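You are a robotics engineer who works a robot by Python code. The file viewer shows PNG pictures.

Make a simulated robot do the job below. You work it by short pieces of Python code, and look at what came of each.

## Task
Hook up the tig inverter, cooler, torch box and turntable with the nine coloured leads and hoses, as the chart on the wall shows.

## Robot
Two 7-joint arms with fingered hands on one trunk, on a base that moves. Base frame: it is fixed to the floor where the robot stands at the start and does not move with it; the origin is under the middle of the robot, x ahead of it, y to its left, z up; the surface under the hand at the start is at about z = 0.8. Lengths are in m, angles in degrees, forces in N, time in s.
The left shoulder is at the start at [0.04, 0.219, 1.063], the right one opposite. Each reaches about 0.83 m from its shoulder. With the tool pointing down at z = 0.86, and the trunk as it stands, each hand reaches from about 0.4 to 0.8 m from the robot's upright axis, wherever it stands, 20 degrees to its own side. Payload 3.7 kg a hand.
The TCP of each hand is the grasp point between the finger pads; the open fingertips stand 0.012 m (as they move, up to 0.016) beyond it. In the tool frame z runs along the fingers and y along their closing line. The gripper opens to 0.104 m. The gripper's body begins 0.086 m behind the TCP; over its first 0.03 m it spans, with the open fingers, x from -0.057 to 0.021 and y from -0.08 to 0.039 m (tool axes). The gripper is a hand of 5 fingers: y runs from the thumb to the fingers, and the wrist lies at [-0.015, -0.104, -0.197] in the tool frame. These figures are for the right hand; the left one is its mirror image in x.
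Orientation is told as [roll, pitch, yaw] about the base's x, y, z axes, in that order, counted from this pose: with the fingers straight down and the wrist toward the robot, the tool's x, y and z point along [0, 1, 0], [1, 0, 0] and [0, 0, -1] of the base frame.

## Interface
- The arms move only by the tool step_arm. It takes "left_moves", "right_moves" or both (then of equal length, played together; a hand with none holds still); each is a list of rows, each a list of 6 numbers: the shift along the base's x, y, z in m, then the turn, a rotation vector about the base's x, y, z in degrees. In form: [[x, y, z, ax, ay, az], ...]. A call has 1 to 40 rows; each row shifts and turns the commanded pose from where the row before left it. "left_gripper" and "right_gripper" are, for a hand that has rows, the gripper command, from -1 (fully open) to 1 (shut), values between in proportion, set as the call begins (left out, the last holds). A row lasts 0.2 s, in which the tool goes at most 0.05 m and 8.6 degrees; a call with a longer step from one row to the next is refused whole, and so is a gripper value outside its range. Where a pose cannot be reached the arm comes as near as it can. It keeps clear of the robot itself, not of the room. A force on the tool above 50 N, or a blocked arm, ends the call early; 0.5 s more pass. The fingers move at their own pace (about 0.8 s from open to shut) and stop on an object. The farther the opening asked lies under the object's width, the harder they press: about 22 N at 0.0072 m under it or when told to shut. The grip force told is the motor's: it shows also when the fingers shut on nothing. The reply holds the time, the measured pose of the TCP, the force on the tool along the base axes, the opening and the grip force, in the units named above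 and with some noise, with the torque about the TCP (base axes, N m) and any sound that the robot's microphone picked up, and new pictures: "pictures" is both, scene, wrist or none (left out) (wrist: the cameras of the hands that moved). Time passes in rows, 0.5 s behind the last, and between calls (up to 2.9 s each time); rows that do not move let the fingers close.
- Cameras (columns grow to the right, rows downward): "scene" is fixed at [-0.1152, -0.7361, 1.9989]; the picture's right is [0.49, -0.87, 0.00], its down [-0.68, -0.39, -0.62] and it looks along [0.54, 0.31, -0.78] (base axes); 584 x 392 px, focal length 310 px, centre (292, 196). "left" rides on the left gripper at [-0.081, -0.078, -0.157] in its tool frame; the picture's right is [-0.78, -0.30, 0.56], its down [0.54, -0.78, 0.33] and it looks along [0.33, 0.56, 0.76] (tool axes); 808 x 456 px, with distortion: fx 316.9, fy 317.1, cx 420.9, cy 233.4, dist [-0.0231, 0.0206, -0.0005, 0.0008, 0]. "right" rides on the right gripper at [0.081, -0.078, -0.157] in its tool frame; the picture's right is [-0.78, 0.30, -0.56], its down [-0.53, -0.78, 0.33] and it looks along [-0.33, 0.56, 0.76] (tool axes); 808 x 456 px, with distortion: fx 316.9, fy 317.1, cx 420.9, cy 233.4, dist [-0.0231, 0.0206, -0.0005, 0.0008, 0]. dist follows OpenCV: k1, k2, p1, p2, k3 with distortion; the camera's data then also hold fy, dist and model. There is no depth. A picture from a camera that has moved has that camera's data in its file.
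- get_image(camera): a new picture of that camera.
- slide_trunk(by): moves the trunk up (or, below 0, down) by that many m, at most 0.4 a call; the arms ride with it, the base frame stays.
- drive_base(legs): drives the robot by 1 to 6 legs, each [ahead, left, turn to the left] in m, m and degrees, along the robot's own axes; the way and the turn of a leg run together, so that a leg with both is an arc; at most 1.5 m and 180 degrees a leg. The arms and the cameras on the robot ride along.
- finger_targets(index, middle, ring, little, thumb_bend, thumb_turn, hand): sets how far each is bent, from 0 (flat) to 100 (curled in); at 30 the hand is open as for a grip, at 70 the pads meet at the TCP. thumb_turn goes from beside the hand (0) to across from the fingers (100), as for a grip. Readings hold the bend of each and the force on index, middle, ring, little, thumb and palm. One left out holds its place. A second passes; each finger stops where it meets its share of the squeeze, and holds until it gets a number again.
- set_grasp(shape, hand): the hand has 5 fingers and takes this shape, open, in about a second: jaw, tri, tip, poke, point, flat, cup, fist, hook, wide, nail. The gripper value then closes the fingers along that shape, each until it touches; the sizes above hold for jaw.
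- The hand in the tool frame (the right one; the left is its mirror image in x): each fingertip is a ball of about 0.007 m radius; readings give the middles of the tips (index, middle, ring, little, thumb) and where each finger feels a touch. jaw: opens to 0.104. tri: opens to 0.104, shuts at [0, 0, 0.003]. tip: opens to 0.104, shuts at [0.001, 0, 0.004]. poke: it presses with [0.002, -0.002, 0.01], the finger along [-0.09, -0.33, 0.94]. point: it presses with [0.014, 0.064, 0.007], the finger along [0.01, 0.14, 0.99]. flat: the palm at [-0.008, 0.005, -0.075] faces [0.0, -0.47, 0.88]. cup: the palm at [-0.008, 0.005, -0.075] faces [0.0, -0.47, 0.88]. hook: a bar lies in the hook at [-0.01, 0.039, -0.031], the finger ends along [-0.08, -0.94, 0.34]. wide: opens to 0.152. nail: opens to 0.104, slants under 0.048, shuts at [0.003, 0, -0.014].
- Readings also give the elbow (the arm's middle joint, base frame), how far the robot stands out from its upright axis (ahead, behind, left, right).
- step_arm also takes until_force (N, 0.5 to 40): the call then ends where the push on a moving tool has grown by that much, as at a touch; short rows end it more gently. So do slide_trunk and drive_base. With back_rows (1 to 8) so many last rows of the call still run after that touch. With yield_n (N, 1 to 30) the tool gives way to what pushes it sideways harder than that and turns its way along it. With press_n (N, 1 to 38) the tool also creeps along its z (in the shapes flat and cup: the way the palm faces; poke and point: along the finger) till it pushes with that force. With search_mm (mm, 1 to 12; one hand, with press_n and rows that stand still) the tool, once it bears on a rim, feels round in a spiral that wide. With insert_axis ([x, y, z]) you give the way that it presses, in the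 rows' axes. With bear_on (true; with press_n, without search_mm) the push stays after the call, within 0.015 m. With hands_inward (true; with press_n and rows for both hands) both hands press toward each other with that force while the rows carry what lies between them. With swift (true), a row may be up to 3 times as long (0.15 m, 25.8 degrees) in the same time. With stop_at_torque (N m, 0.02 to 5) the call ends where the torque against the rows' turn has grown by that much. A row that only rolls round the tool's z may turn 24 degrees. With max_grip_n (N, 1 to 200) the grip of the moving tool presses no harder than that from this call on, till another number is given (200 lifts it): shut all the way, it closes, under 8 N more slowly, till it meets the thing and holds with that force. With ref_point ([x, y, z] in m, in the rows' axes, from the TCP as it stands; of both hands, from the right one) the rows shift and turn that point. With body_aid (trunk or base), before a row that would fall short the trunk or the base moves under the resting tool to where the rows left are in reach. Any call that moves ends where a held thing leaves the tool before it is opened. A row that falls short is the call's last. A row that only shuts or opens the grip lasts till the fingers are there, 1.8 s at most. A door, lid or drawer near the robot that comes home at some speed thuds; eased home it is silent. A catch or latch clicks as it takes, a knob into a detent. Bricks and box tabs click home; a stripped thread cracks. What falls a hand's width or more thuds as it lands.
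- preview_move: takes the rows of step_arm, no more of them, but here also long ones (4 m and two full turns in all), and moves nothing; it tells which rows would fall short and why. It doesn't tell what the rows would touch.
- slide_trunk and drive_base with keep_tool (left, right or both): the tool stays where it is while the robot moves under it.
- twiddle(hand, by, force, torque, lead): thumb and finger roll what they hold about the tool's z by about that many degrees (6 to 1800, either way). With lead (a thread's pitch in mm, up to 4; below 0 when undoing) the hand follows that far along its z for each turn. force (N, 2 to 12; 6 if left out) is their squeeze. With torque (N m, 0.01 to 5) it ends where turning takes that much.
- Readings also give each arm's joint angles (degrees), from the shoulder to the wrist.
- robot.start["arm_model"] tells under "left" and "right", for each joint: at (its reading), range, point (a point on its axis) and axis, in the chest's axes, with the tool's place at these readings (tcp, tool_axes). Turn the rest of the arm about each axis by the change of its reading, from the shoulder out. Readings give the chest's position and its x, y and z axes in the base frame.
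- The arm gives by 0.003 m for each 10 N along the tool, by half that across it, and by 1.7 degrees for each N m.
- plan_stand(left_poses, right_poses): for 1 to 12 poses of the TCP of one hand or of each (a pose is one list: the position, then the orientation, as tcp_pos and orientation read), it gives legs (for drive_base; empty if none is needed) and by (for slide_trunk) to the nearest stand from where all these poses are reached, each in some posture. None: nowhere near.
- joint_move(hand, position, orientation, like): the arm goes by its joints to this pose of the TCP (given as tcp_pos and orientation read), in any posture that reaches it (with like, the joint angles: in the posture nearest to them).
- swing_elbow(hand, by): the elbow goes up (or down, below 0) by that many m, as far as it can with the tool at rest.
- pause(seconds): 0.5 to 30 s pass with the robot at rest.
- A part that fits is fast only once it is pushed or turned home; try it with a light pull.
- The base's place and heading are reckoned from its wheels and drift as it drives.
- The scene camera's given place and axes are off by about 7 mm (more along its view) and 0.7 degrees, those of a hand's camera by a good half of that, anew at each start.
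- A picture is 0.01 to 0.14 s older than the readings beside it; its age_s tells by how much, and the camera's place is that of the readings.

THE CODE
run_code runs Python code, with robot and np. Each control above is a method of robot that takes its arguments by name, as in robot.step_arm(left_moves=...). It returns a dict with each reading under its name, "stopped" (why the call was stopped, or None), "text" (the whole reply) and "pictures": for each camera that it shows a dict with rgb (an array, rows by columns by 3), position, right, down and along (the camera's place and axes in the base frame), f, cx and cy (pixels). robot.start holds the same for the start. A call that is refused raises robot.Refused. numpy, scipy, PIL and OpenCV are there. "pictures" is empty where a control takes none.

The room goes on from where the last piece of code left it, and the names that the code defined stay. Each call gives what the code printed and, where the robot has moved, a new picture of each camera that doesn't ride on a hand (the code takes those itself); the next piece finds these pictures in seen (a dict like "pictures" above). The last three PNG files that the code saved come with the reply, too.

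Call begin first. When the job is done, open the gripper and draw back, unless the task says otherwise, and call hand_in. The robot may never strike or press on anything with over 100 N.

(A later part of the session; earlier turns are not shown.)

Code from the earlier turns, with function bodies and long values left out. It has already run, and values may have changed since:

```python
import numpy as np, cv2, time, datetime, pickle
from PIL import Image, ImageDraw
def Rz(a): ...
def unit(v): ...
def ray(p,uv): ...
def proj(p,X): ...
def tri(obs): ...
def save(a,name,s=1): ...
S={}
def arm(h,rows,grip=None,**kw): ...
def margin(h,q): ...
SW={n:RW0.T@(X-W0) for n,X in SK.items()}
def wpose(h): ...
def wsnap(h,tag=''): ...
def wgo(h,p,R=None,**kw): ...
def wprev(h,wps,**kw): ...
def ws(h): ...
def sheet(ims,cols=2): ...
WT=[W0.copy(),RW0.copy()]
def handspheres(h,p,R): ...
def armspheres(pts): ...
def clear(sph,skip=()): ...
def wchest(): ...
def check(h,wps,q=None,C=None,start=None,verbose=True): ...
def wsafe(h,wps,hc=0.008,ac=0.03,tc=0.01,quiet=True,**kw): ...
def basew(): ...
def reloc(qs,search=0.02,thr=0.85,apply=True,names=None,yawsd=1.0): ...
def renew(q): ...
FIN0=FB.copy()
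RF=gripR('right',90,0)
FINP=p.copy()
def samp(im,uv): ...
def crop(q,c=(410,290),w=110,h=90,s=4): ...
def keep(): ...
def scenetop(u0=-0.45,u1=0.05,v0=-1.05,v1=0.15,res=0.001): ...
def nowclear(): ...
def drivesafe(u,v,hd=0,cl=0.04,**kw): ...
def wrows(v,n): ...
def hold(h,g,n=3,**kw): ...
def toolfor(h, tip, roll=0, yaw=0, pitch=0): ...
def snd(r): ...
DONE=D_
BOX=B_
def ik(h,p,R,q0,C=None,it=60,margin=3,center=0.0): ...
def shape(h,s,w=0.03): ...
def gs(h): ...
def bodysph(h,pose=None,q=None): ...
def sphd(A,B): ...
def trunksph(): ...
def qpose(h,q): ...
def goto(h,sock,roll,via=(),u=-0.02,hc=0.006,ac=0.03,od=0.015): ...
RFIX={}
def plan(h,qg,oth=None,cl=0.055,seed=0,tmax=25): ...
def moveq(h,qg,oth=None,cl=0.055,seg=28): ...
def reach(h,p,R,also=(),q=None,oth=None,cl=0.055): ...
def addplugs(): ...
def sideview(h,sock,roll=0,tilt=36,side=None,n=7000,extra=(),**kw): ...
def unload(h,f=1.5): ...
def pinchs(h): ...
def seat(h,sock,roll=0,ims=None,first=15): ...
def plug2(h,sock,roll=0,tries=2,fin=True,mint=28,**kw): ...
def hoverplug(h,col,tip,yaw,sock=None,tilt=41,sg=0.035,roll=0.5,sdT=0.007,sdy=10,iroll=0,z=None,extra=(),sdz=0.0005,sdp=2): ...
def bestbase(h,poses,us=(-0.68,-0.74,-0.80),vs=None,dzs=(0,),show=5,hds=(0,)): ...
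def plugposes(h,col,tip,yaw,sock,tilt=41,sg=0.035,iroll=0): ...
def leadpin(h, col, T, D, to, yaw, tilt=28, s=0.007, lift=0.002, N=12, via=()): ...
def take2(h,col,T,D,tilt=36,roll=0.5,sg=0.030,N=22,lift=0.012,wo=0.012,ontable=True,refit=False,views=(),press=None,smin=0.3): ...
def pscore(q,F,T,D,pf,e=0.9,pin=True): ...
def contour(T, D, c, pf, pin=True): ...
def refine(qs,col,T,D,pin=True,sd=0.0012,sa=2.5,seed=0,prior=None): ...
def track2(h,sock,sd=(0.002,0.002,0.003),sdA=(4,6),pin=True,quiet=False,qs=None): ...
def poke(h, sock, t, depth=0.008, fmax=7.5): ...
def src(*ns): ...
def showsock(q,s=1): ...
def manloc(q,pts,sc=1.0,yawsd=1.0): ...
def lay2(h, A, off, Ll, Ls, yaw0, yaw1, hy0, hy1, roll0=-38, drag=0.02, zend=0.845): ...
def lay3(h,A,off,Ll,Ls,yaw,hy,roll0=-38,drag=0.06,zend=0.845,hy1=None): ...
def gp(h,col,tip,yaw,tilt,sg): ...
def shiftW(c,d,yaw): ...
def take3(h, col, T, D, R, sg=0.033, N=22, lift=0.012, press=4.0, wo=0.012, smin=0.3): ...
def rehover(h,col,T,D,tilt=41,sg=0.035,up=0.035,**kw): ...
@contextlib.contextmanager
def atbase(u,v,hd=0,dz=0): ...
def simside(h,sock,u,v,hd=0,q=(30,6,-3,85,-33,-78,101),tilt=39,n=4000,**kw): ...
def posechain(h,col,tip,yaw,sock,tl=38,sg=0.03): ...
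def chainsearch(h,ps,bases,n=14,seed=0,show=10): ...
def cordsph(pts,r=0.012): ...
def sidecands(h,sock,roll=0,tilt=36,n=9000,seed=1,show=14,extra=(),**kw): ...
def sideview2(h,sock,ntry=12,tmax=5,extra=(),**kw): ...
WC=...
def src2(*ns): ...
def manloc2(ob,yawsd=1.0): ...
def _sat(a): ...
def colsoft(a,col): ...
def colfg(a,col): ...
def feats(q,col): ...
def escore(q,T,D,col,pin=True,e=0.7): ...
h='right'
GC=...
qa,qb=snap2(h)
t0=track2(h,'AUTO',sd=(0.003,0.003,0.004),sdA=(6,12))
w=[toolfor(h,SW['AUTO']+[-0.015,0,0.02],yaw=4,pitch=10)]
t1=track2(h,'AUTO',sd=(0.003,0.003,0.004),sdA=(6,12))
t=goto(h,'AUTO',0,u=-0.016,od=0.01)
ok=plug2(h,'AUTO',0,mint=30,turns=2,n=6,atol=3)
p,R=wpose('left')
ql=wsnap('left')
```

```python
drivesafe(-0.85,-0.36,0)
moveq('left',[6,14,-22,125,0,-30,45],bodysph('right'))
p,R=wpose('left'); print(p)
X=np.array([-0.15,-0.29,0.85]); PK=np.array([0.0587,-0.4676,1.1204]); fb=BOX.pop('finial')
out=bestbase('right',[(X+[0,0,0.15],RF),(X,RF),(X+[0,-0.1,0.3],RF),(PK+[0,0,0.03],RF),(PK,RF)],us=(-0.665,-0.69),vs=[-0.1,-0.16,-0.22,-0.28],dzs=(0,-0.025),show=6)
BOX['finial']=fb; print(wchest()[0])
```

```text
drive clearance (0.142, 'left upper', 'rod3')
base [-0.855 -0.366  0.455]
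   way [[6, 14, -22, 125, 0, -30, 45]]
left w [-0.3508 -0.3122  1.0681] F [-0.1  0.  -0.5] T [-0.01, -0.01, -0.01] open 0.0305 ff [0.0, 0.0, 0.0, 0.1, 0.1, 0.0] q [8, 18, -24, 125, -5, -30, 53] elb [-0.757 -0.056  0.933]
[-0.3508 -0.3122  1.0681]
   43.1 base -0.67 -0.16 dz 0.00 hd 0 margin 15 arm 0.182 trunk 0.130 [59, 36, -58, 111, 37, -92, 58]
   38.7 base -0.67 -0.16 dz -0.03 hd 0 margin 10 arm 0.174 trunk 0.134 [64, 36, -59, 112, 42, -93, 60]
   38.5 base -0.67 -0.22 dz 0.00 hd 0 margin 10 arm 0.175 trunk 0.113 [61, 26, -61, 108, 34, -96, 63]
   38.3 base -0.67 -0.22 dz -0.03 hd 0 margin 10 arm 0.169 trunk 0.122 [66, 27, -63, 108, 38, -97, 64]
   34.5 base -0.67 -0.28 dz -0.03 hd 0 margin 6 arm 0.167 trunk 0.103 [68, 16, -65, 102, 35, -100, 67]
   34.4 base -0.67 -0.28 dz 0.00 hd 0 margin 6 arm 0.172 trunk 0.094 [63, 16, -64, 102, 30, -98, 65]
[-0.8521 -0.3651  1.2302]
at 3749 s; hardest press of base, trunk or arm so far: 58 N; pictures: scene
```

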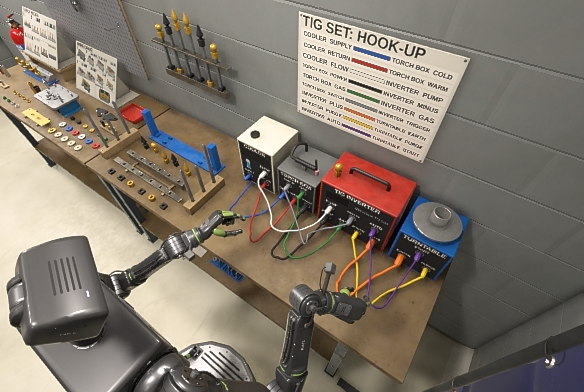

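```python
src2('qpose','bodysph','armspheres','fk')
for q in ([-25,25,0,125,0,-20,45],[-35,25,10,125,0,-10,45],[-30,30,20,125,0,0,45],[-20,30,10,130,0,0,45],[-40,20,0,120,0,0,45]):
    with atbase(-0.668,-0.17):
        p,R=qpose('left',np.array(q,float)); qq,e,pts=ik('left',p,R,np.array(q,float),wchest(),it=2)
        print(q,p.round(2),round(margin('left',np.array(q,float))),clear(armspheres(pts)),clear(handspheres('left',p,R)),round(sphd(armspheres(pts)[4:],trunksph()),3),np.round(pts[3],2))
```

```text
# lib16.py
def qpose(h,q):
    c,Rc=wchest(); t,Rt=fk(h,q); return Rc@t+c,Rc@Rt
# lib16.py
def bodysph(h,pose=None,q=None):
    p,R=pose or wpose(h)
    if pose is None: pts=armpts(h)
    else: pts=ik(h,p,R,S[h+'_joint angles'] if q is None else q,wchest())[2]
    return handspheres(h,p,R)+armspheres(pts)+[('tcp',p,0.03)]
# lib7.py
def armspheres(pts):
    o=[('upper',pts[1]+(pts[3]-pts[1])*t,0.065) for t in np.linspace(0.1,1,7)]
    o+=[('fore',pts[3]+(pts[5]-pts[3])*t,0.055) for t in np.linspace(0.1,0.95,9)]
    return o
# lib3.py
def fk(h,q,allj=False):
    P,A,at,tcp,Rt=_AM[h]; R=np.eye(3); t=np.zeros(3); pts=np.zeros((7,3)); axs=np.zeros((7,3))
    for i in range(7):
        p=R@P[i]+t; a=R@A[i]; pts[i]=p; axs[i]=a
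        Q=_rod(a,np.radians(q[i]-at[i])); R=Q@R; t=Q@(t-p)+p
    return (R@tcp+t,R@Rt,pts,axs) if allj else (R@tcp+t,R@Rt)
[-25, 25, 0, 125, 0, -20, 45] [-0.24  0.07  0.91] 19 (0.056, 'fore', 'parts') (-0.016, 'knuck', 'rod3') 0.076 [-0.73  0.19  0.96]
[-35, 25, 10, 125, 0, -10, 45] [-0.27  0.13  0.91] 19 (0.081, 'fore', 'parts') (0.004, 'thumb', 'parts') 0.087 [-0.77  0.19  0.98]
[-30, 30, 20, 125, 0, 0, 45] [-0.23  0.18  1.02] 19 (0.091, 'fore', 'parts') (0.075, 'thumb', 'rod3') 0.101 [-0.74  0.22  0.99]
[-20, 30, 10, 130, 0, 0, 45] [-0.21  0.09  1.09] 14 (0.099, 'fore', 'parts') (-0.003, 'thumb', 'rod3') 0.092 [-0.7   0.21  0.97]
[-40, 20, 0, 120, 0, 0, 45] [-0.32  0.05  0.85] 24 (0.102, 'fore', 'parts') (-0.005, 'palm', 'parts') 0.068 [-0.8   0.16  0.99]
at 3749 s; hardest press of base, trunk or arm so far: 58 N; pictures: none, as the robot has not moved
```

```python
best=None
for q in ([30,30,5,125,0,-20,45],[40,35,10,128,0,-20,45],[50,30,0,128,0,-20,45],[25,40,10,128,0,-10,45]):
    with atbase(-0.668,-0.17):
        p,R=qpose('left',np.array(q,float)); qq,e,pts=ik('left',p,R,np.array(q,float),wchest(),it=2)
        c=min(clear(armspheres(pts))[0],clear(handspheres('left',p,R))[0])
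        print(q,p.round(2),round(margin('left',np.array(q,float))),clear(armspheres(pts)),clear(handspheres('left',p,R)),round(sphd(armspheres(pts)[4:],trunksph()),3),np.round(pts[3],2))
QL=[30,30,5,125,0,-20,45]
moveq('left',QL,bodysph('right'))
moveq('right',[20,20,-22,125,0,-60,50],bodysph('left'))
drivesafe(-0.76,-0.17,0); drivesafe(-0.67,-0.17,0); print(nowclear())
```

```text
[30, 30, 5, 125, 0, -20, 45] [-0.15  0.12  1.39] 19 (0.073, 'upper', 'parts') (0.145, 'wrist', 'rod3') 0.118 [-0.47  0.21  1.  ]
[40, 35, 10, 128, 0, -20, 45] [-0.23  0.15  1.5 ] 16 (0.094, 'upper', 'parts') (0.225, 'wrist', 'rod3') 0.141 [-0.44  0.24  1.05]
[50, 30, 0, 128, 0, -20, 45] [-0.24  0.07  1.53] 16 (0.105, 'upper', 'rod3') (0.237, 'wrist', 'rod3') 0.14 [-0.4   0.21  1.07]
[25, 40, 10, 128, 0, -10, 45] [-0.2   0.13  1.41] 16 (0.109, 'upper', 'parts') (0.171, 'wrist', 'rod3') 0.139 [-0.51  0.26  1.02]
   way [[30, 30, 5, 125, 0, -20, 45]]
left w [-0.3396 -0.0711  1.3846] F [ 0.2 -0.1  0.8] T [-0.03, 0.01, 0.02] open 0.0305 ff [0.0, 0.1, 0.0, 0.0, 0.1, 0.0] q [30, 32, 4, 125, -5, -20, 52] elb [-0.665  0.027  1.009]
   way [[20, 20, -22, 125, 0, -60, 50]]
right w [-0.3083 -0.4721  1.0675] F [1.  0.5 0.2] T [-0.01, 0.02, -0.01] open 0.0271 ff [0.1, 0.0, 0.0, 0.0, 0.0, 0.0] q [22, 22, -25, 125, -1, -61, 54] elb [-0.683 -0.694  0.961]
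drive clearance (0.152, 'left upper', 'parts')
base [-0.754 -0.169  0.155]
drive clearance (0.083, 'left upper', 'parts')
base [-0.672 -0.169 -0.145]
{'left': ((0.083, 'upper', 'parts'), (0.145, 'wrist', 'rod3')), 'right': ((0.129, 'upper', 'table'), (0.154, 'curl', 'torch'))}
at 3764 s; hardest press of base, trunk or arm so far: 58 N; pictures: scene
```

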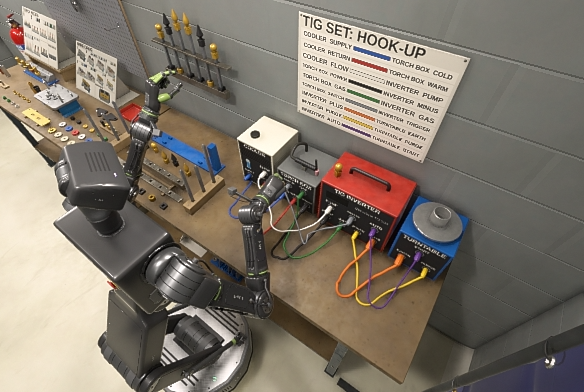

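```python
h='right'; shape(h,'tri',0.05)
reach(h,np.array([-0.22,-0.40,1.03]),RF,also=[(X,RF),(X+[0,-0.1,0.3],RF)],oth=bodysph('left')+WC+GC)
SV=[wsnap(h)]
for P_ in ([-0.13,-0.42,1.04],[-0.19,-0.33,1.02]):
    wsafe(h,[(np.array(P_),RF)],step=0.025,quiet=False); SV.append(wsnap(h))
def mark(q,pts,s=1.4):
    im=Image.fromarray(q['rgb']).resize((int(808*s),int(456*s)),Image.LANCZOS); d=ImageDraw.Draw(im)
    for X_,c in pts:
        u=(proj(q,np.array(X_))+0.5)*s; d.line([u[0]-6,u[1],u[0]+6,u[1]],fill=c); d.line([u[0],u[1]-6,u[0],u[1]+6],fill=c)
    return im
pts=[(SW[n],(255,0,255)) for n in SW]+[([-0.15,-0.29,0.8],(0,255,255))]
for k,q in enumerate(SV): mark(q,pts).save('abc'[k]+'.png')
```

```text
q [70, 63, -67, 127, 53, -81, 62] margin 17 arm 0.186 other 0.154 trunk 0.142
   way [[70, 63, -67, 127, 53, -81, 62]]
right w [-0.2236 -0.3991  1.0306] F [-0.8 -0.1  0.1] T [0.0, 0.0, 0.0] open 0.0493 ff [0.0, 0.1, 0.1, 0.0, 0.0, 0.0] q [69, 62, -65, 128, 53, -83, 62] elb [-0.479 -0.66   1.176]
check right hand (0.094, 'knuck', 'inv') arm (0.241, 'fore', 'inv') tip (0.123, 'tcp', 'inv') ikerr 0.000 margin 21 q2max 61 [72, 54, -65, 106, 55, -77, 48]
check right hand (0.101, 'knuck', 'inv') arm (0.245, 'fore', 'inv') tip (0.129, 'tcp', 'p_TGAS') ikerr 0.000 margin 23 q2max 53 [71, 47, -69, 120, 47, -88, 67]
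at 3777 s; hardest press of base, trunk or arm so far: 58 N; pictures: scene, a.png, b.png, c.png
```

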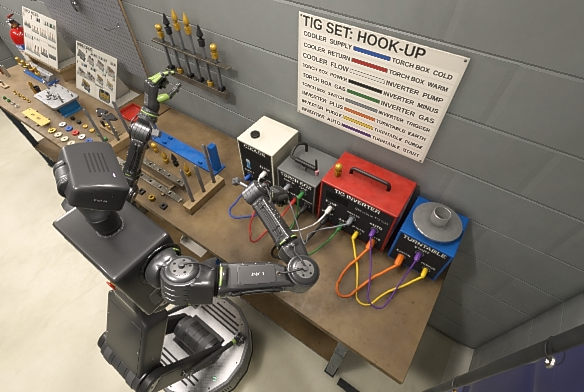

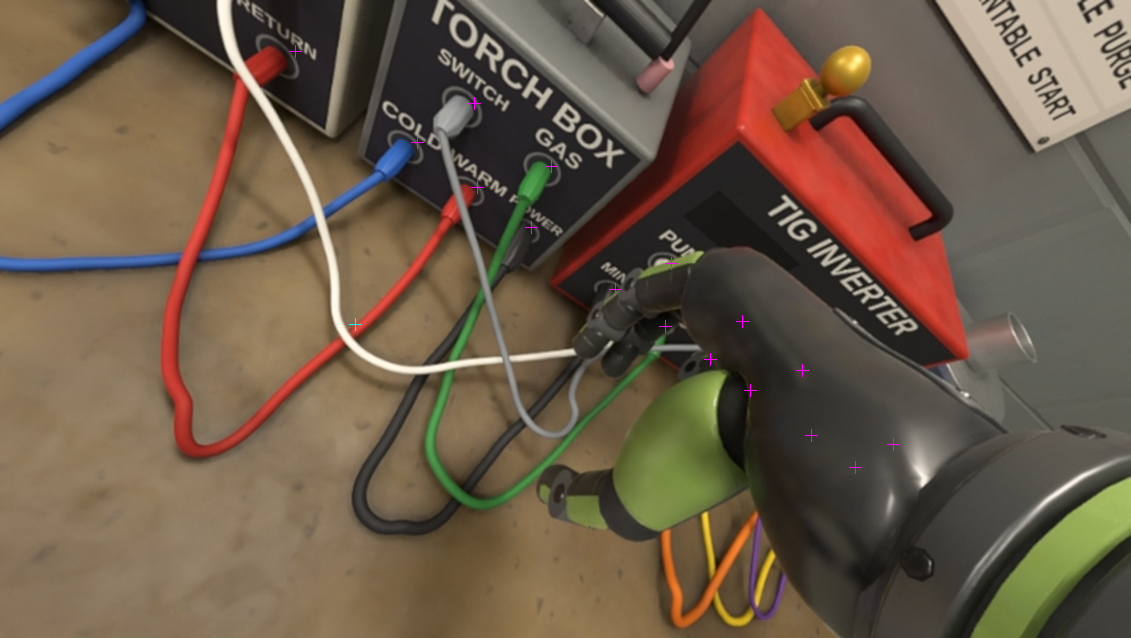

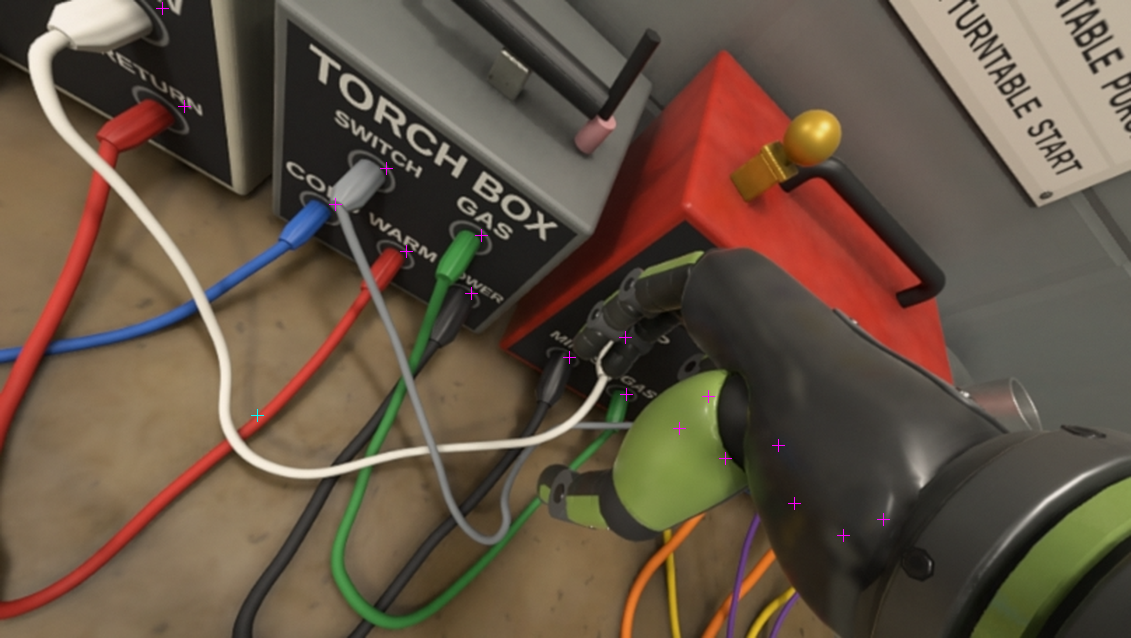

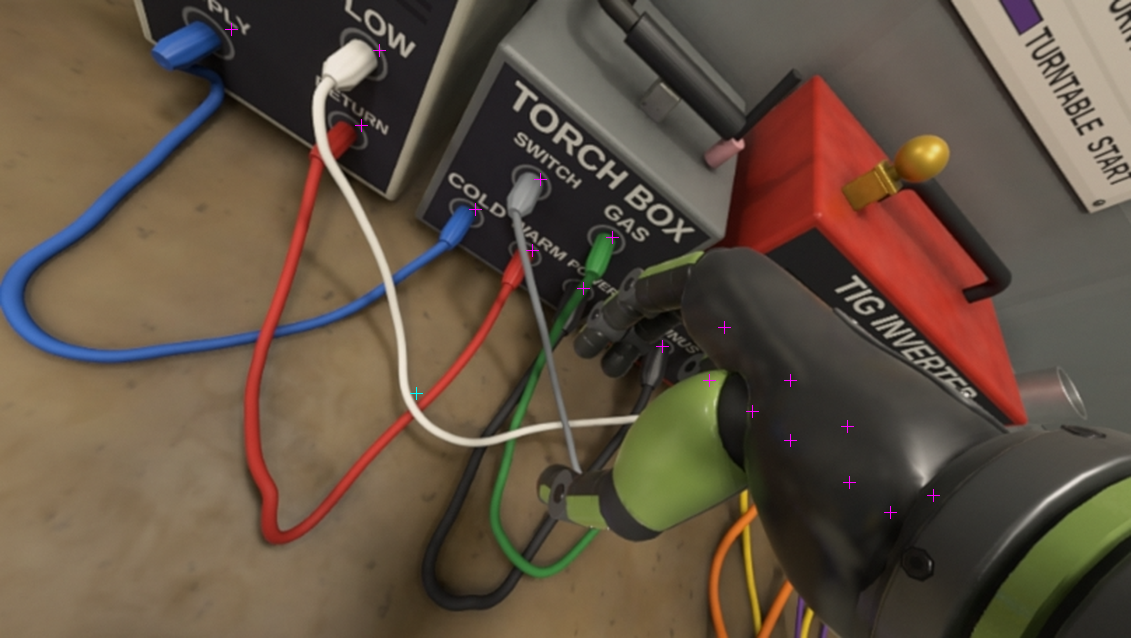

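```python
f_=lambda uv: np.array(uv)/1.4-0.5
ob=[(SV[0],n,f_(uv)) for n,uv in dict(RETURN=(279,57),SWITCH=(461,108),COLD=(404,148),TGAS=(542,172),WARM=(466,193)).items()]
ob+=[(SV[1],n,f_(uv)) for n,uv in dict(RETURN=(162,110),SWITCH=(372,172),COLD=(319,208),TGAS=(471,240),WARM=(394,256)).items()]
ob+=[(SV[2],n,f_(uv)) for n,uv in dict(SUPPLY=(208,34),FLOW=(364,54),RETURN=(347,130),SWITCH=(531,184),COLD=(465,214),TGAS=(606,241)).items()]
manloc2(ob); SV=[renew(q) for q in SV]; print(basew(),WT)
PL=dict(
 white=[[(224,0),(230,45),(262,100),(300,160),(322,225),(333,270),(338,320),(358,352),(390,367),(425,370),(480,362),(530,356),(572,352)],
        [(50,42),(40,70),(55,115),(110,175),(165,245),(205,305),(224,360),(226,415),(245,450),(285,470),(325,473),(380,458),(440,448),(520,442),(570,422),(598,385)],
        [(325,85),(320,115),(333,165),(368,225),(390,290),(402,345),(406,395),(425,425),(460,441),(490,441),(540,428),(590,423),(636,420)]],
 red=[[(450,215),(420,262),(375,315),(335,350),(290,385),(245,428),(215,448),(195,452),(183,435),(182,400),(170,360),(175,300),(195,245),(220,175),(240,90)],
      [(368,287),(335,340),(290,392),(240,438),(180,485),(125,535),(70,580),(30,603),(0,610)],
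      [(510,285),(480,335),(440,382),(405,420),(360,465),(320,515),(295,535),(275,537),(269,520),(268,495),(255,455),(252,400),(262,345),(285,280),(315,160)]],
 grey=[[(441,130),(460,200),(485,280),(505,360),(520,405),(540,430),(560,434),(574,415),(574,385),(584,362)],
       [(338,207),(365,275),(400,355),(430,440),(450,500),(470,532),(490,541),(505,520),(507,485),(528,450)],
       [(516,213),(533,290),(552,370),(566,425),(578,470)]],
 green=[[(525,200),(497,265),(460,345),(440,400),(431,445),(440,475),(462,498),(485,503),(515,488),(560,448)],
        [(443,280),(420,345),(390,415),(360,490),(340,550),(342,580),(365,610),(400,622),(440,603),(500,545)],
        [(592,275),(555,340),(522,405),(503,465),(495,515),(505,548),(530,570),(555,568),(590,538)]],
 black=[[(505,268),(470,315),(425,378),(395,425),(365,470),(359,500),(372,522),(410,527)],
        [(432,345),(390,405),(330,480),(290,545),(250,600),(243,635)],
        [(565,335),(520,395),(480,450),(455,510),(432,560),(430,590),(450,602)]],
 blue=[[(378,177),(330,210),(290,236),(240,252),(170,260),(80,265),(0,265)],
       [(285,243),(240,275),(190,310),(130,335),(50,348),(0,355)],
       [(444,246),(400,280),(350,310),(280,332),(180,347),(100,356),(50,347),(15,315)]])
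def dens(pl,st=1.0):
    pl=f_(np.array(pl,float)); o=[]
    for a,b in zip(pl[:-1],pl[1:]):
        n=max(1,int(np.linalg.norm(b-a)/st)); o+=[a+(b-a)*k/n for k in range(n)]
    return np.array(o+[pl[-1]])
from scipy.spatial import cKDTree
CORD={}
for c,pls in PL.items():
    trs=[cKDTree(dens(p)) for p in pls]; out=[]
    for uv in dens(pls[0],12):
        r_=ray(SV[0],uv); o=SV[0]['position']; zs=np.arange(0.803,0.95,0.001); Xs=o+r_*((zs-o[2])/r_[2])[:,None]
        d=np.sqrt(sum(np.minimum(trs[k].query(proj(SV[k],Xs))[0],12)**2 for k in(1,2))); i=np.argmin(d)
        if d[i]<5: out.append(Xs[i])
    CORD[c]=np.array(out); print(c,[np.round(x,3).tolist() for x in out[::2]])
```

```text
manloc rms 0.87 px du -11.0 dv 4.7 yaw 0.83 dz -1.0
(np.float64(-0.6598461364347612), np.float64(-0.16361658808396043), np.float64(-0.9788972010099397)) [array([0.6669, 0.1035, 0.0012]), array([[ 0.9997, -0.0258,  0.    ],
       [ 0.0258,  0.9997,  0.    ],
       [ 0.    ,  0.    ,  1.    ]])]
white [[-0.063, -0.148, 0.929], [-0.073, -0.167, 0.908], [-0.079, -0.183, 0.898], [-0.087, -0.201, 0.893], [-0.093, -0.216, 0.879], [-0.098, -0.228, 0.858], [-0.112, -0.247, 0.84], [-0.138, -0.271, 0.829], [-0.16, -0.295, 0.825], [-0.166, -0.32, 0.821], [-0.163, -0.344, 0.83], [-0.146, -0.369, 0.827], [-0.127, -0.394, 0.831], [-0.11, -0.426, 0.855], [-0.097, -0.452, 0.878]]
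red [[-0.045, -0.307, 0.874], [-0.071, -0.307, 0.857], [-0.098, -0.306, 0.845], [-0.121, -0.303, 0.829], [-0.147, -0.298, 0.82], [-0.172, -0.292, 0.816], [-0.197, -0.285, 0.816], [-0.222, -0.28, 0.818], [-0.246, -0.276, 0.819], [-0.262, -0.268, 0.808]]
grey [[-0.039, -0.273, 0.941], [-0.048, -0.29, 0.927], [-0.057, -0.308, 0.912], [-0.069, -0.332, 0.895], [-0.083, -0.357, 0.878], [-0.1, -0.383, 0.86], [-0.12, -0.41, 0.844], [-0.144, -0.443, 0.832]]
green [[-0.041, -0.347, 0.937], [-0.053, -0.353, 0.91], [-0.067, -0.359, 0.882], [-0.089, -0.364, 0.863], [-0.111, -0.369, 0.841], [-0.14, -0.374, 0.829], [-0.17, -0.38, 0.822], [-0.204, -0.392, 0.813], [-0.229, -0.437, 0.803], [-0.205, -0.476, 0.81]]
black [[-0.061, -0.367, 0.877], [-0.089, -0.365, 0.858], [-0.115, -0.364, 0.837], [-0.142, -0.363, 0.82], [-0.172, -0.361, 0.812], [-0.204, -0.359, 0.821], [-0.23, -0.356, 0.828], [-0.259, -0.365, 0.803]]
blue [[-0.045, -0.245, 0.861], [-0.072, -0.236, 0.849], [-0.094, -0.223, 0.826], [-0.114, -0.208, 0.804], [-0.134, -0.197, 0.803], [-0.15, -0.183, 0.803], [-0.164, -0.171, 0.803]]
at 3777 s; hardest press of base, trunk or arm so far: 58 N; pictures: none, as the robot has not moved
```

```python
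B,e=tri([(SV[0],f_((846,70))),(SV[1],f_((813,138))),(SV[2],f_((922,159)))]); print(B,e,FINP)
CS=[('cord',x,0.004) for c in CORD for x in CORD[c]]
TG=np.array([-0.170,-0.266,0.8495])
for c in CORD: print(c,round(np.linalg.norm(np.array(cordsph(CORD[c].tolist(),0.001),dtype=object)[:,1].tolist()-TG*1,axis=1).min(),4), round(np.linalg.norm((CORD[c]-TG)[:,:2],axis=1).min(),4))
print(round(sphd(handspheres(h,TG,RF),CS),4),clear(handspheres(h,TG,RF)),BOX['handle'])
fb=BOX.pop('finial')
W=[(np.array([-0.15,-0.38,1.15]),RF),(np.array([-0.03,-0.45,1.19]),RF),(np.array([B[0],B[1],1.175]),RF)]
check(h,W+[(np.array([B[0],B[1],1.12]),RF)]); print(wprev(h,W+[(np.array([B[0],B[1],1.12]),RF)]))
```

```text
[ 0.0588 -0.4659  1.1174] [array([ 1. , -0.7]), array([-0.4,  0.5]), array([-0.7,  0.2])] [ 0.0587 -0.4676  1.1204]
white 0.0348 0.0238
red 0.0427 0.0265
grey 0.1279 0.1192
green 0.1144 0.1122
black 0.1014 0.0952
blue 0.09 0.0777
0.0495 (0.079, 'curl', 'table') [0.095, 0.12, -0.68, -0.5, 1.06, 1.112]
check right hand (0.045, 'curl', 'handle') arm (0.198, 'fore', 'inv') tip (0.041, 'tcp', 'inv') ikerr 0.000 margin 21 q2max 49 [90, 25, -62, 37, 62, -70, 8]
True
at 3777 s; hardest press of base, trunk or arm so far: 58 N; pictures: scene
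```

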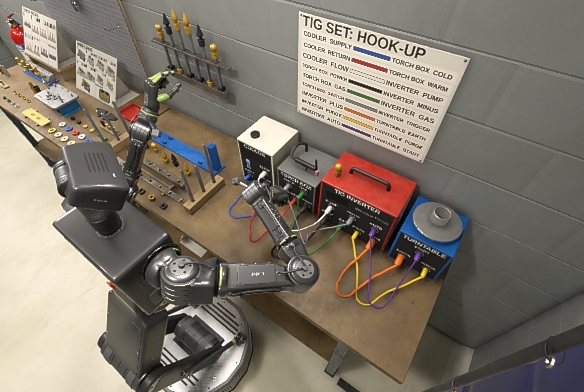

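```python
hold(h,0.0,2)
wsafe(h,W,step=0.025,quiet=False); q1=wsnap(h)
wsafe(h,[(np.array([B[0],B[1],1.15]),RF)],step=0.012); q2=wsnap(h); ws(h); print(S['right_fingertips'])
def ballimg(q,B,r=0.015,half=60,s=4):
    c=proj(q,B); x0,y0=int(c[0]-half),int(c[1]-half); im=Image.fromarray(q['rgb']).crop((x0,y0,x0+2*half,y0+2*half)).resize((2*half*s,2*half*s),Image.LANCZOS); d=ImageDraw.Draw(im)
    w=unit(B-q['position']); a=unit(np.cross(w,[0,1,0])); b=np.cross(w,a)
    for t_ in np.linspace(0,2*np.pi,40):
        u=(proj(q,B+r*(a*np.cos(t_)+b*np.sin(t_)))-[x0,y0]+0.5)*s; d.ellipse([u[0]-1,u[1]-1,u[0]+1,u[1]+1],fill=(0,255,255))
    return np.array(im)
save(sheet([q2['rgb'],ballimg(q1,B),ballimg(q2,B)],3),'a.png')
```

```text
check right hand (0.095, 'knuck', 'chart') arm (0.2, 'fore', 'chart') tip (0.07, 'tcp', 'handle') ikerr 0.000 margin 21 q2max 49 [97, 20, -62, 28, 63, -73, 4]
right w [ 0.0598 -0.466   1.1498] F [-0.5  0.1  0.1] T [-0.03, 0.01, 0.0] open 0.0504 ff [0.0, 0.1, 0.1, 0.1, 0.1, 0.1] q [92, 23, -59, 35, 60, -72, 7] elb [-0.328 -0.5    1.257]
[[0.0085, 0.033, 0.0043], [-0.0089, 0.0332, 0.0044], [-0.0244, -0.0062, -0.0545], [-0.0372, -0.0079, -0.0618], [0.0, -0.0339, 0.0042]]
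at 3785 s; hardest press of base, trunk or arm so far: 58 N; pictures: scene
```

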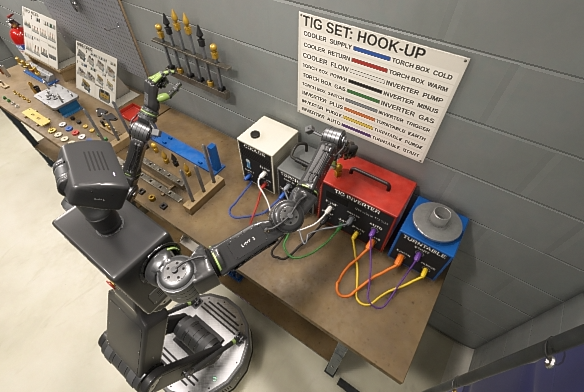

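```python
save(sheet([ballimg(q1,B),ballimg(q2,B)],2),'b.png'); save(q2['rgb'],'c.png')
```

```text
at 3785 s; hardest press of base, trunk or arm so far: 58 N; pictures: b.png, c.png
```

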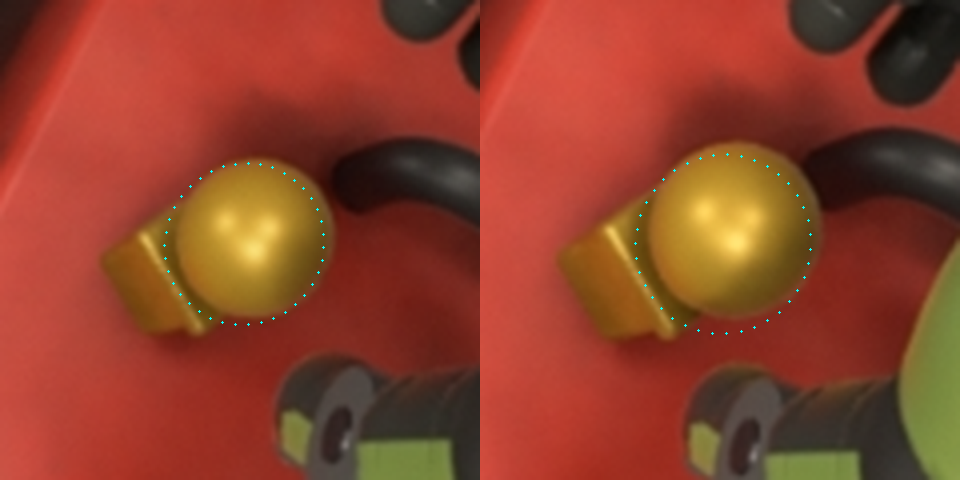

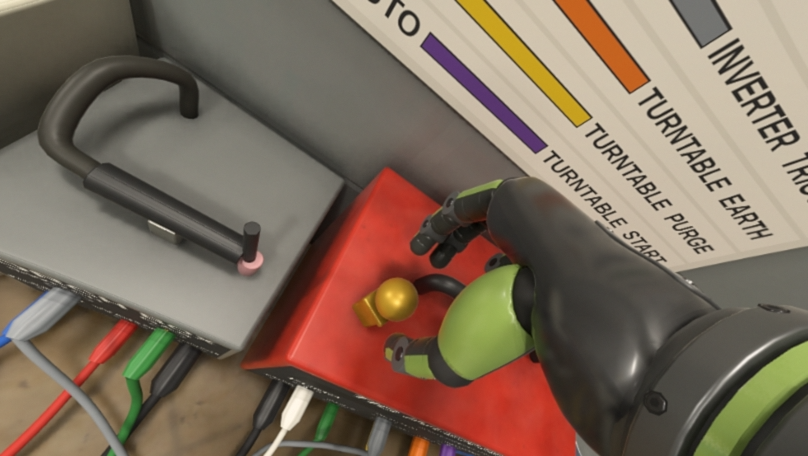

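```python
def ballfit(q,B0,z):
    a=q['rgb'].astype(np.float32); best=None; w=unit(B0-q['position']); e1=unit(np.cross(w,[0,1,0])); e2=np.cross(w,e1); t_=np.linspace(0,2*np.pi,48,endpoint=False); N=np.outer(np.cos(t_),e1)+np.outer(np.sin(t_),e2)
    for du in np.arange(-0.007,0.0071,0.0004):
        for dv in np.arange(-0.007,0.0071,0.0004):
            C=np.array([B0[0]+du,B0[1]+dv,z]); g=np.linalg.norm(samp(a,proj(q,C+0.0138*N))-samp(a,proj(q,C+0.0160*N)),axis=1); s=np.mean(g/(g+25))
            if best is None or s>best[0]: best=(s,C)
    return best[1]
for z in (1.1175,1.120,1.1225): print(z,ballfit(q1,B,z).round(4),ballfit(q2,B,z).round(4),ballfit(SV[1],B,z).round(4))
B2=ballfit(q2,B,1.120); save(ballimg(q2,B2),'b.png')
G=np.array([B2[0],B2[1],1.1205])
wsafe(h,[(G+[0,0,0.025],RF)],step=0.006); wsafe(h,[(G,RF)],step=0.005,until_force=3,tc=-1)
q3=wsnap(h); B3=ballfit(q3,B2,1.120); print(B3,wpose(h)[0]); save(ballimg(q3,B3,half=70),'c.png')
```

```text
1.1175 [ 0.061  -0.4677  1.1175] [ 0.0622 -0.4673  1.1175] [ 0.057  -0.4649  1.1175]
1.12 [ 0.0602 -0.4669  1.12  ] [ 0.061  -0.4661  1.12  ] [ 0.0518 -0.4621  1.12  ]
1.1225 [ 0.059  -0.4657  1.1225] [ 0.0602 -0.4649  1.1225] [ 0.0518 -0.4661  1.1225]
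[ 0.0604 -0.4663  1.12  ] [ 0.0629 -0.4673  1.1206]
at 3787 s; hardest press of base, trunk or arm so far: 58 N; pictures: scene, b.png, c.png
```

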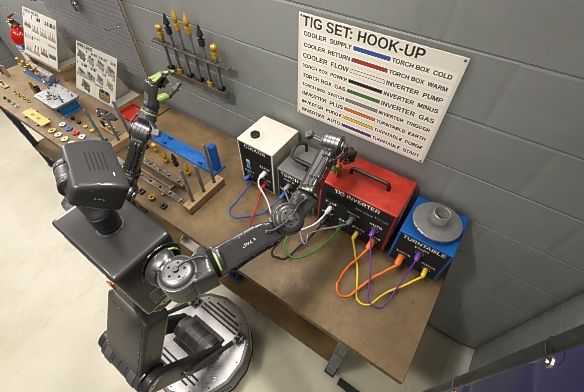

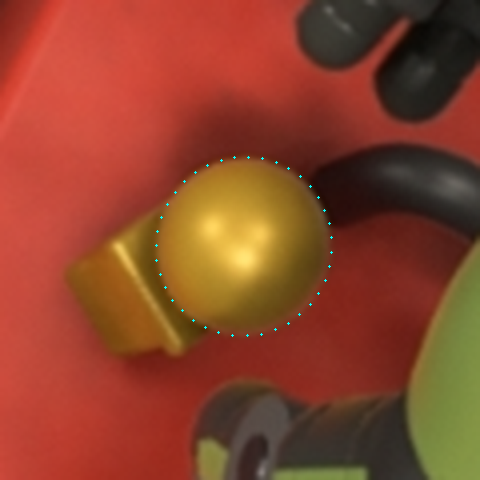

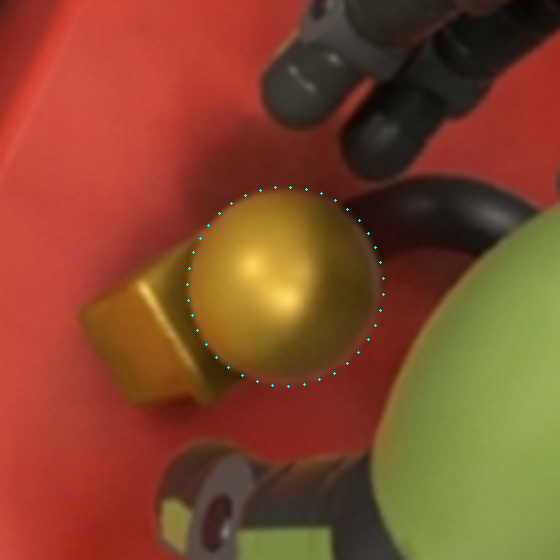

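```python
p,R=wpose(h); d=np.r_[B3[:2]-p[:2],0]; arm(h,wrows(d/2,2)+[[0]*6])
hold(h,0.25,3); q4=wsnap(h); B4=ballfit(q4,B3,1.120); p,R=wpose(h); print(B4,p,S['right_finger forces'],S['right_opening'])
d=np.r_[B4[:2]-p[:2],0]
if np.linalg.norm(d)>0.001: arm(h,wrows(d,1)+[[0]*6])
hold(h,1,6,max_grip_n=7); gs(h); q5=wsnap(h); ZP=wpose(h)[0][2]; print(ZP)
arm(h,wrows([0,0,0.004],3)+[[0]*6]*3); gs(h); print(S['right_mean force']); q6=wsnap(h)
c_=proj(q4,B4); save(sheet([crop(q,c_,70,70,3) for q in(q4,q5,q6)],3),'b.png')
```

```text
[ 0.0602 -0.4665  1.12  ] [ 0.0591 -0.4669  1.1215] [0.0, 0.0, 0.2, 0.0, 0.0, 0.1] 0.0372
  open 0.0252 motor 6.3 ff [2.1, 3.8, 0.0, 0.0, 5.5, 0.0] tips [[9.1, 18.6, 2.7], [1.2, -19.5, 2.6]] touch [(0, [-3.0, -5.1, 0.9]), (1, [1.7, -3.9, 0.0]), (4, [-0.9, 5.3, 0.2])]
1.122387562740305
  open 0.0223 motor 7.0 ff [2.6, 4.1, 0.0, 0.0, 6.3, 0.0] tips [[9.7, 18.1, 3.9], [1.2, -19.5, 2.6]] touch [(0, [-3.6, -4.8, 0.3]), (1, [2.2, -4.1, -0.6]), (4, [-1.4, 5.3, 1.0])]
[-0.08, -0.16, -0.55]
at 3795 s; hardest press of base, trunk or arm so far: 58 N; pictures: scene, b.png
```

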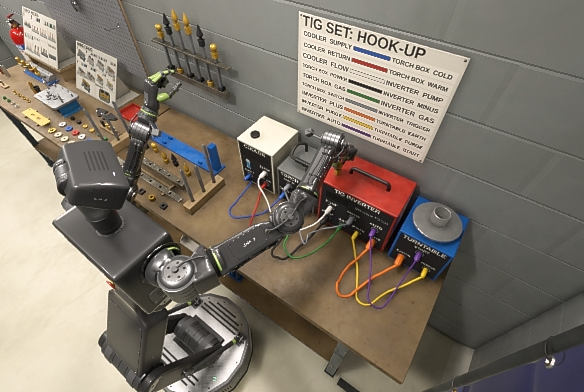

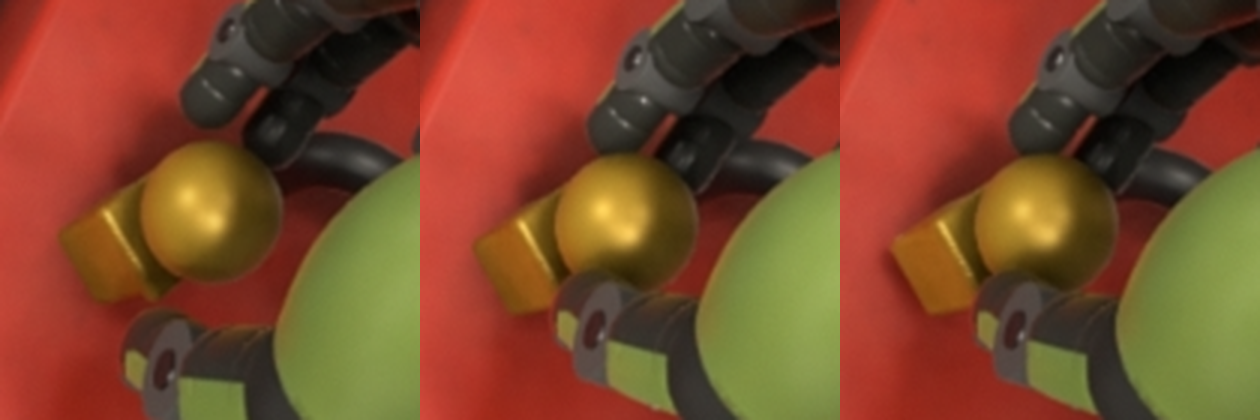

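```python
W=[(np.array([0.058,-0.466,1.165]),RF),(np.array([-0.07,-0.44,1.16]),RF),(np.array([-0.17,-0.33,1.08]),RF),(np.array([TG[0],TG[1],1.0]),RF),(np.array([TG[0],TG[1],0.92]),RF)]
wsafe(h,W,step=0.012,quiet=False); gs(h); q7=wsnap(h); ws(h)
sq=[(TG*[1,1,0]+[0,0,0.8]+Rz(-32)@np.array([a,b,0])*0.009,(0,255,255)) for a in(-1,1) for b in(-1,1)]
mark(q7,sq+[([-0.15,-0.29,0.8],(255,0,255))]+[(x,(0,0,255)) for x in CORD['white'][::2]]+[(x,(255,255,255)) for x in CORD['red'][::2]]).save('b.png')
```

```text
check right hand (0.071, 'curl', 'handle') arm (0.2, 'fore', 'chart') tip (0.052, 'tcp', 'handle') ikerr 0.000 margin 20 q2max 46 [59, 35, -75, 111, 30, -83, 71]
  open 0.0221 motor 6.7 ff [2.1, 4.6, 0.0, 0.1, 6.4, 0.1] tips [[8.9, 19.3, 4.0], [0.7, -18.9, 4.3]] touch [(0, [-2.6, -4.9, 0.1]), (1, [2.1, -4.8, -0.1]), (4, [0.3, 5.1, 0.4])]
right w [-0.1704 -0.2649  0.9199] F [-0.5  0.2 -0.2] T [-0.01, -0.01, 0.0] open 0.0221 ff [2.1, 4.6, 0.1, 0.0, 6.3, 0.0] q [60, 34, -76, 110, 31, -83, 72] elb [-0.39  -0.552  1.101]
at 3806 s; hardest press of base, trunk or arm so far: 58 N; pictures: scene, b.png
```

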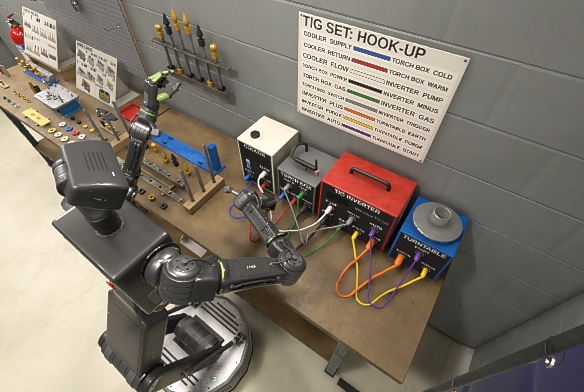

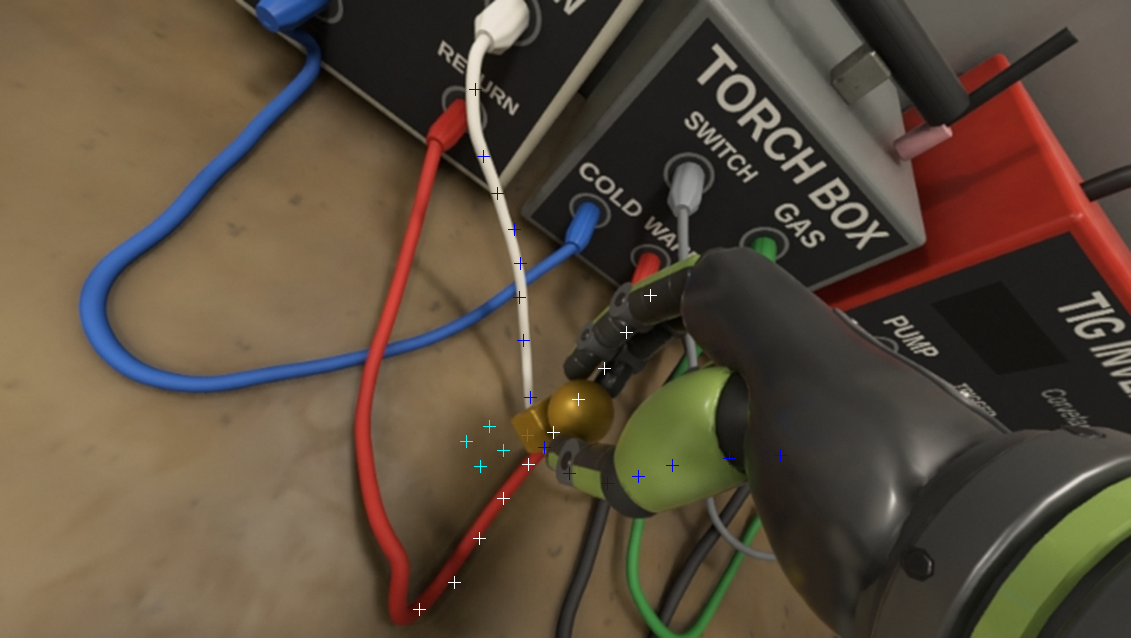

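```python
wsafe(h,[(np.array([TG[0],TG[1],0.862]),RF)],step=0.008,until_force=3); q8=wsnap(h)
r=arm(h,wrows([0,0,-0.001],16),until_force=2); print(r.get('stopped')); ws(h)
hold(h,None,3) if False else arm(h,[[0]*6]*3); print(S['right_mean force'],wpose(h)[0]); q9=wsnap(h)
save(sheet([crop(q,c_,80,70,3) for q in(q6,q8,q9)],3),'b.png')
```

```text
STOPPED: stopped in row 14 (right hand): the force on the tool changed by as much as was asked; the commanded pose now lies on the row's line, as far along as the tool got
stopped in row 14 (right hand): the force on the tool changed by as much as was asked; the commanded pose now lies on the row's line, as far along as the tool got
right w [-0.1678 -0.2649  0.853 ] F [-0.  -0.3 -0.5] T [0.0, 0.02, 0.0] open 0.0222 ff [2.1, 4.7, 0.1, 0.1, 6.3, 0.0] q [53, 33, -79, 104, 23, -75, 72] elb [-0.399 -0.546  1.076]
[-0.52, 0.28, -0.5] [-0.1679 -0.2664  0.8548]
at 3813 s; hardest press of base, trunk or arm so far: 58 N; pictures: scene, b.png
```

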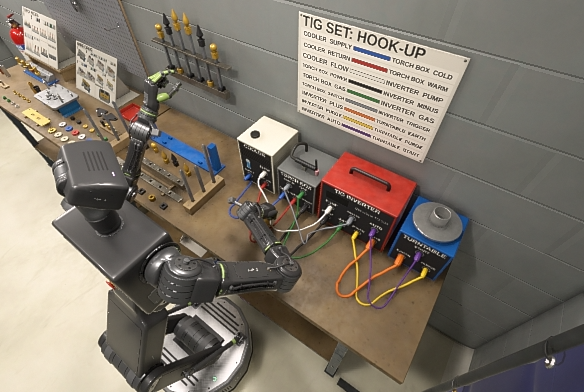

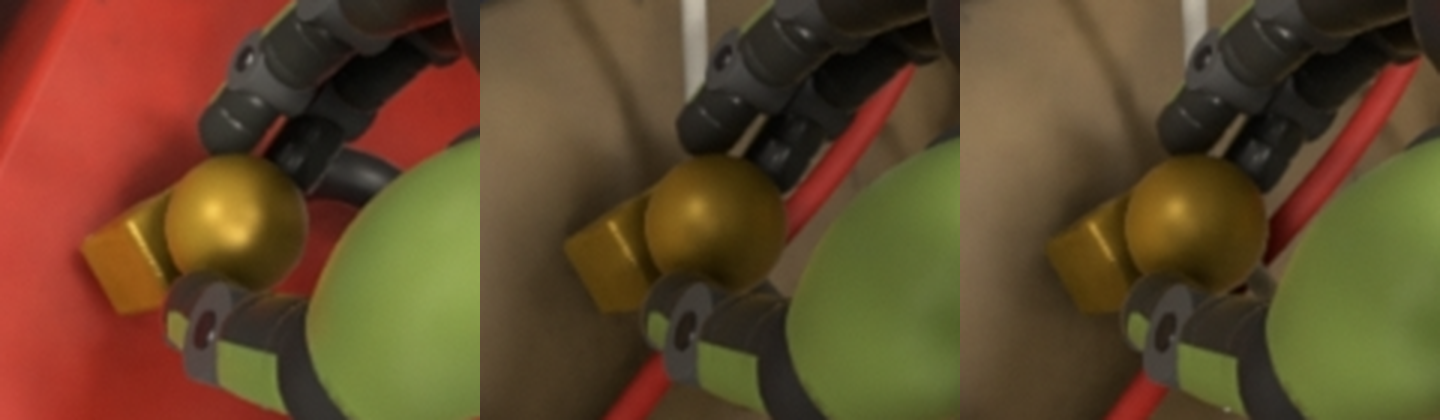

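```python
for k in range(9):
    arm(h,wrows([0,0,-0.0007],1)+[[0]*6]*4); F=np.array(S['right_mean force']); print(round(wpose(h)[0][2],4),F)
    if F[2]>0.6: break
if F[2]>0.6:
    for g in (0.5,0.35,0.2,0.0):
        r=hold(h,g,3); snd(r); print(g,S['right_opening'],S['right_finger forces'])
    q10=wsnap(h); p,R=wpose(h)
    r=wgo(h,p+[0,0,0.06],R,step=0.008); snd(r); q11=wsnap(h)
    save(sheet([crop(q10,c_,80,70,3),crop(q11,proj(q11,TG-[0,0,0.015]),80,70,3)],2),'b.png')
```

```text
0.8547 [-0.11  0.35 -0.59]
0.8523 [-0.1   0.01 -0.95]
0.8524 [ 0.21 -0.41 -0.98]
0.8522 [ 0.09 -0.38 -0.34]
0.8522 [ 0.29  0.14 -0.33]
0.8519 [ 0.3  -0.23 -0.42]
0.8515 [ 0.54 -0.41  1.14]
0.5 0.0258 [0.2, 0.5, 0.0, 0.1, 0.5, 0.1]
0.35 0.0336 [0.1, 0.0, 0.1, 0.0, 0.0, 0.0]
0.2 0.04 [0.1, 0.0, 0.0, 0.1, 0.0, 0.1]
0.0 0.0505 [0.0, 0.0, 0.0, 0.1, 0.0, 0.0]
at 3829 s; hardest press of base, trunk or arm so far: 58 N; pictures: scene, b.png
```

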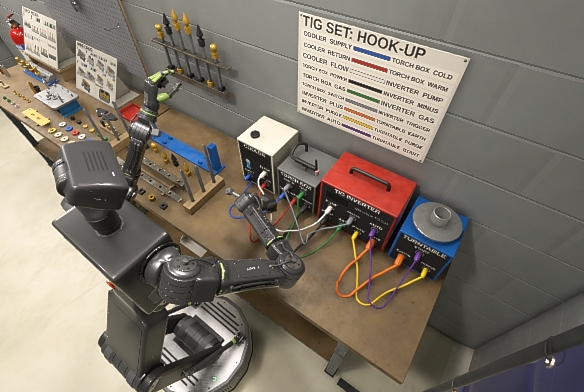

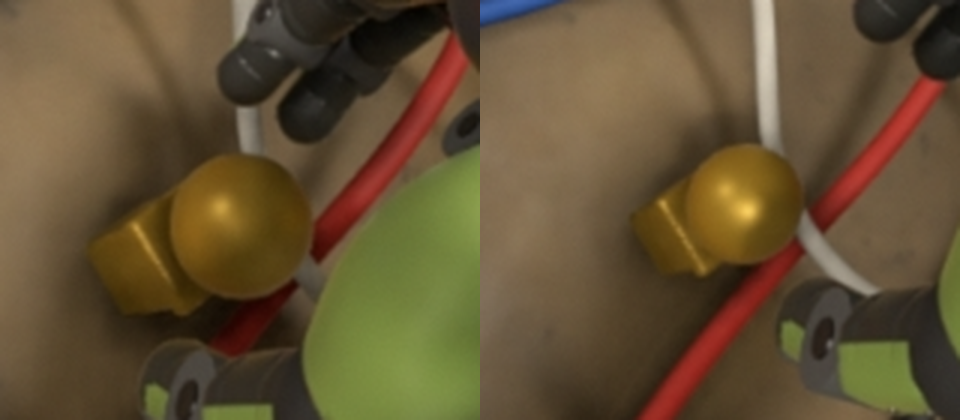

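```python
BOX['finial']=[TG[0]-0.018,TG[0]+0.018,TG[1]-0.018,TG[1]+0.018,0.8,0.866]; keep()
wsafe(h,[(np.array([TG[0],TG[1],1.02]),RF)],step=0.02)
INS=[]
for v_ in (-0.22,-0.40,-0.58):
    wsafe(h,[(np.array([-0.105,v_,1.03]),RF)],step=0.025,quiet=False); INS.append(wsnap(h))
for k,q in enumerate(INS): save(q['rgb'],'abc'[k]+'.png',1.6)
```

```text
check right hand (0.071, 'knuck', 'cooler') arm (0.218, 'fore', 'cooler') tip (0.099, 'tcp', 'torch') ikerr 0.000 margin 21 q2max 31 [73, 23, -69, 96, 41, -90, 63]
check right hand (0.068, 'knuck', 'inv') arm (0.215, 'fore', 'inv') tip (0.093, 'tcp', 'p_SWITCH') ikerr 0.000 margin 25 q2max 48 [68, 49, -61, 102, 51, -78, 47]
check right hand (0.067, 'knuck', 'inv') arm (0.215, 'fore', 'inv') tip (0.094, 'tcp', 'p_PUMP') ikerr 0.000 margin 38 q2max 65 [65, 66, -57, 89, 68, -64, 20]
at 3838 s; hardest press of base, trunk or arm so far: 58 N; pictures: scene, a.png, b.png, c.png
```

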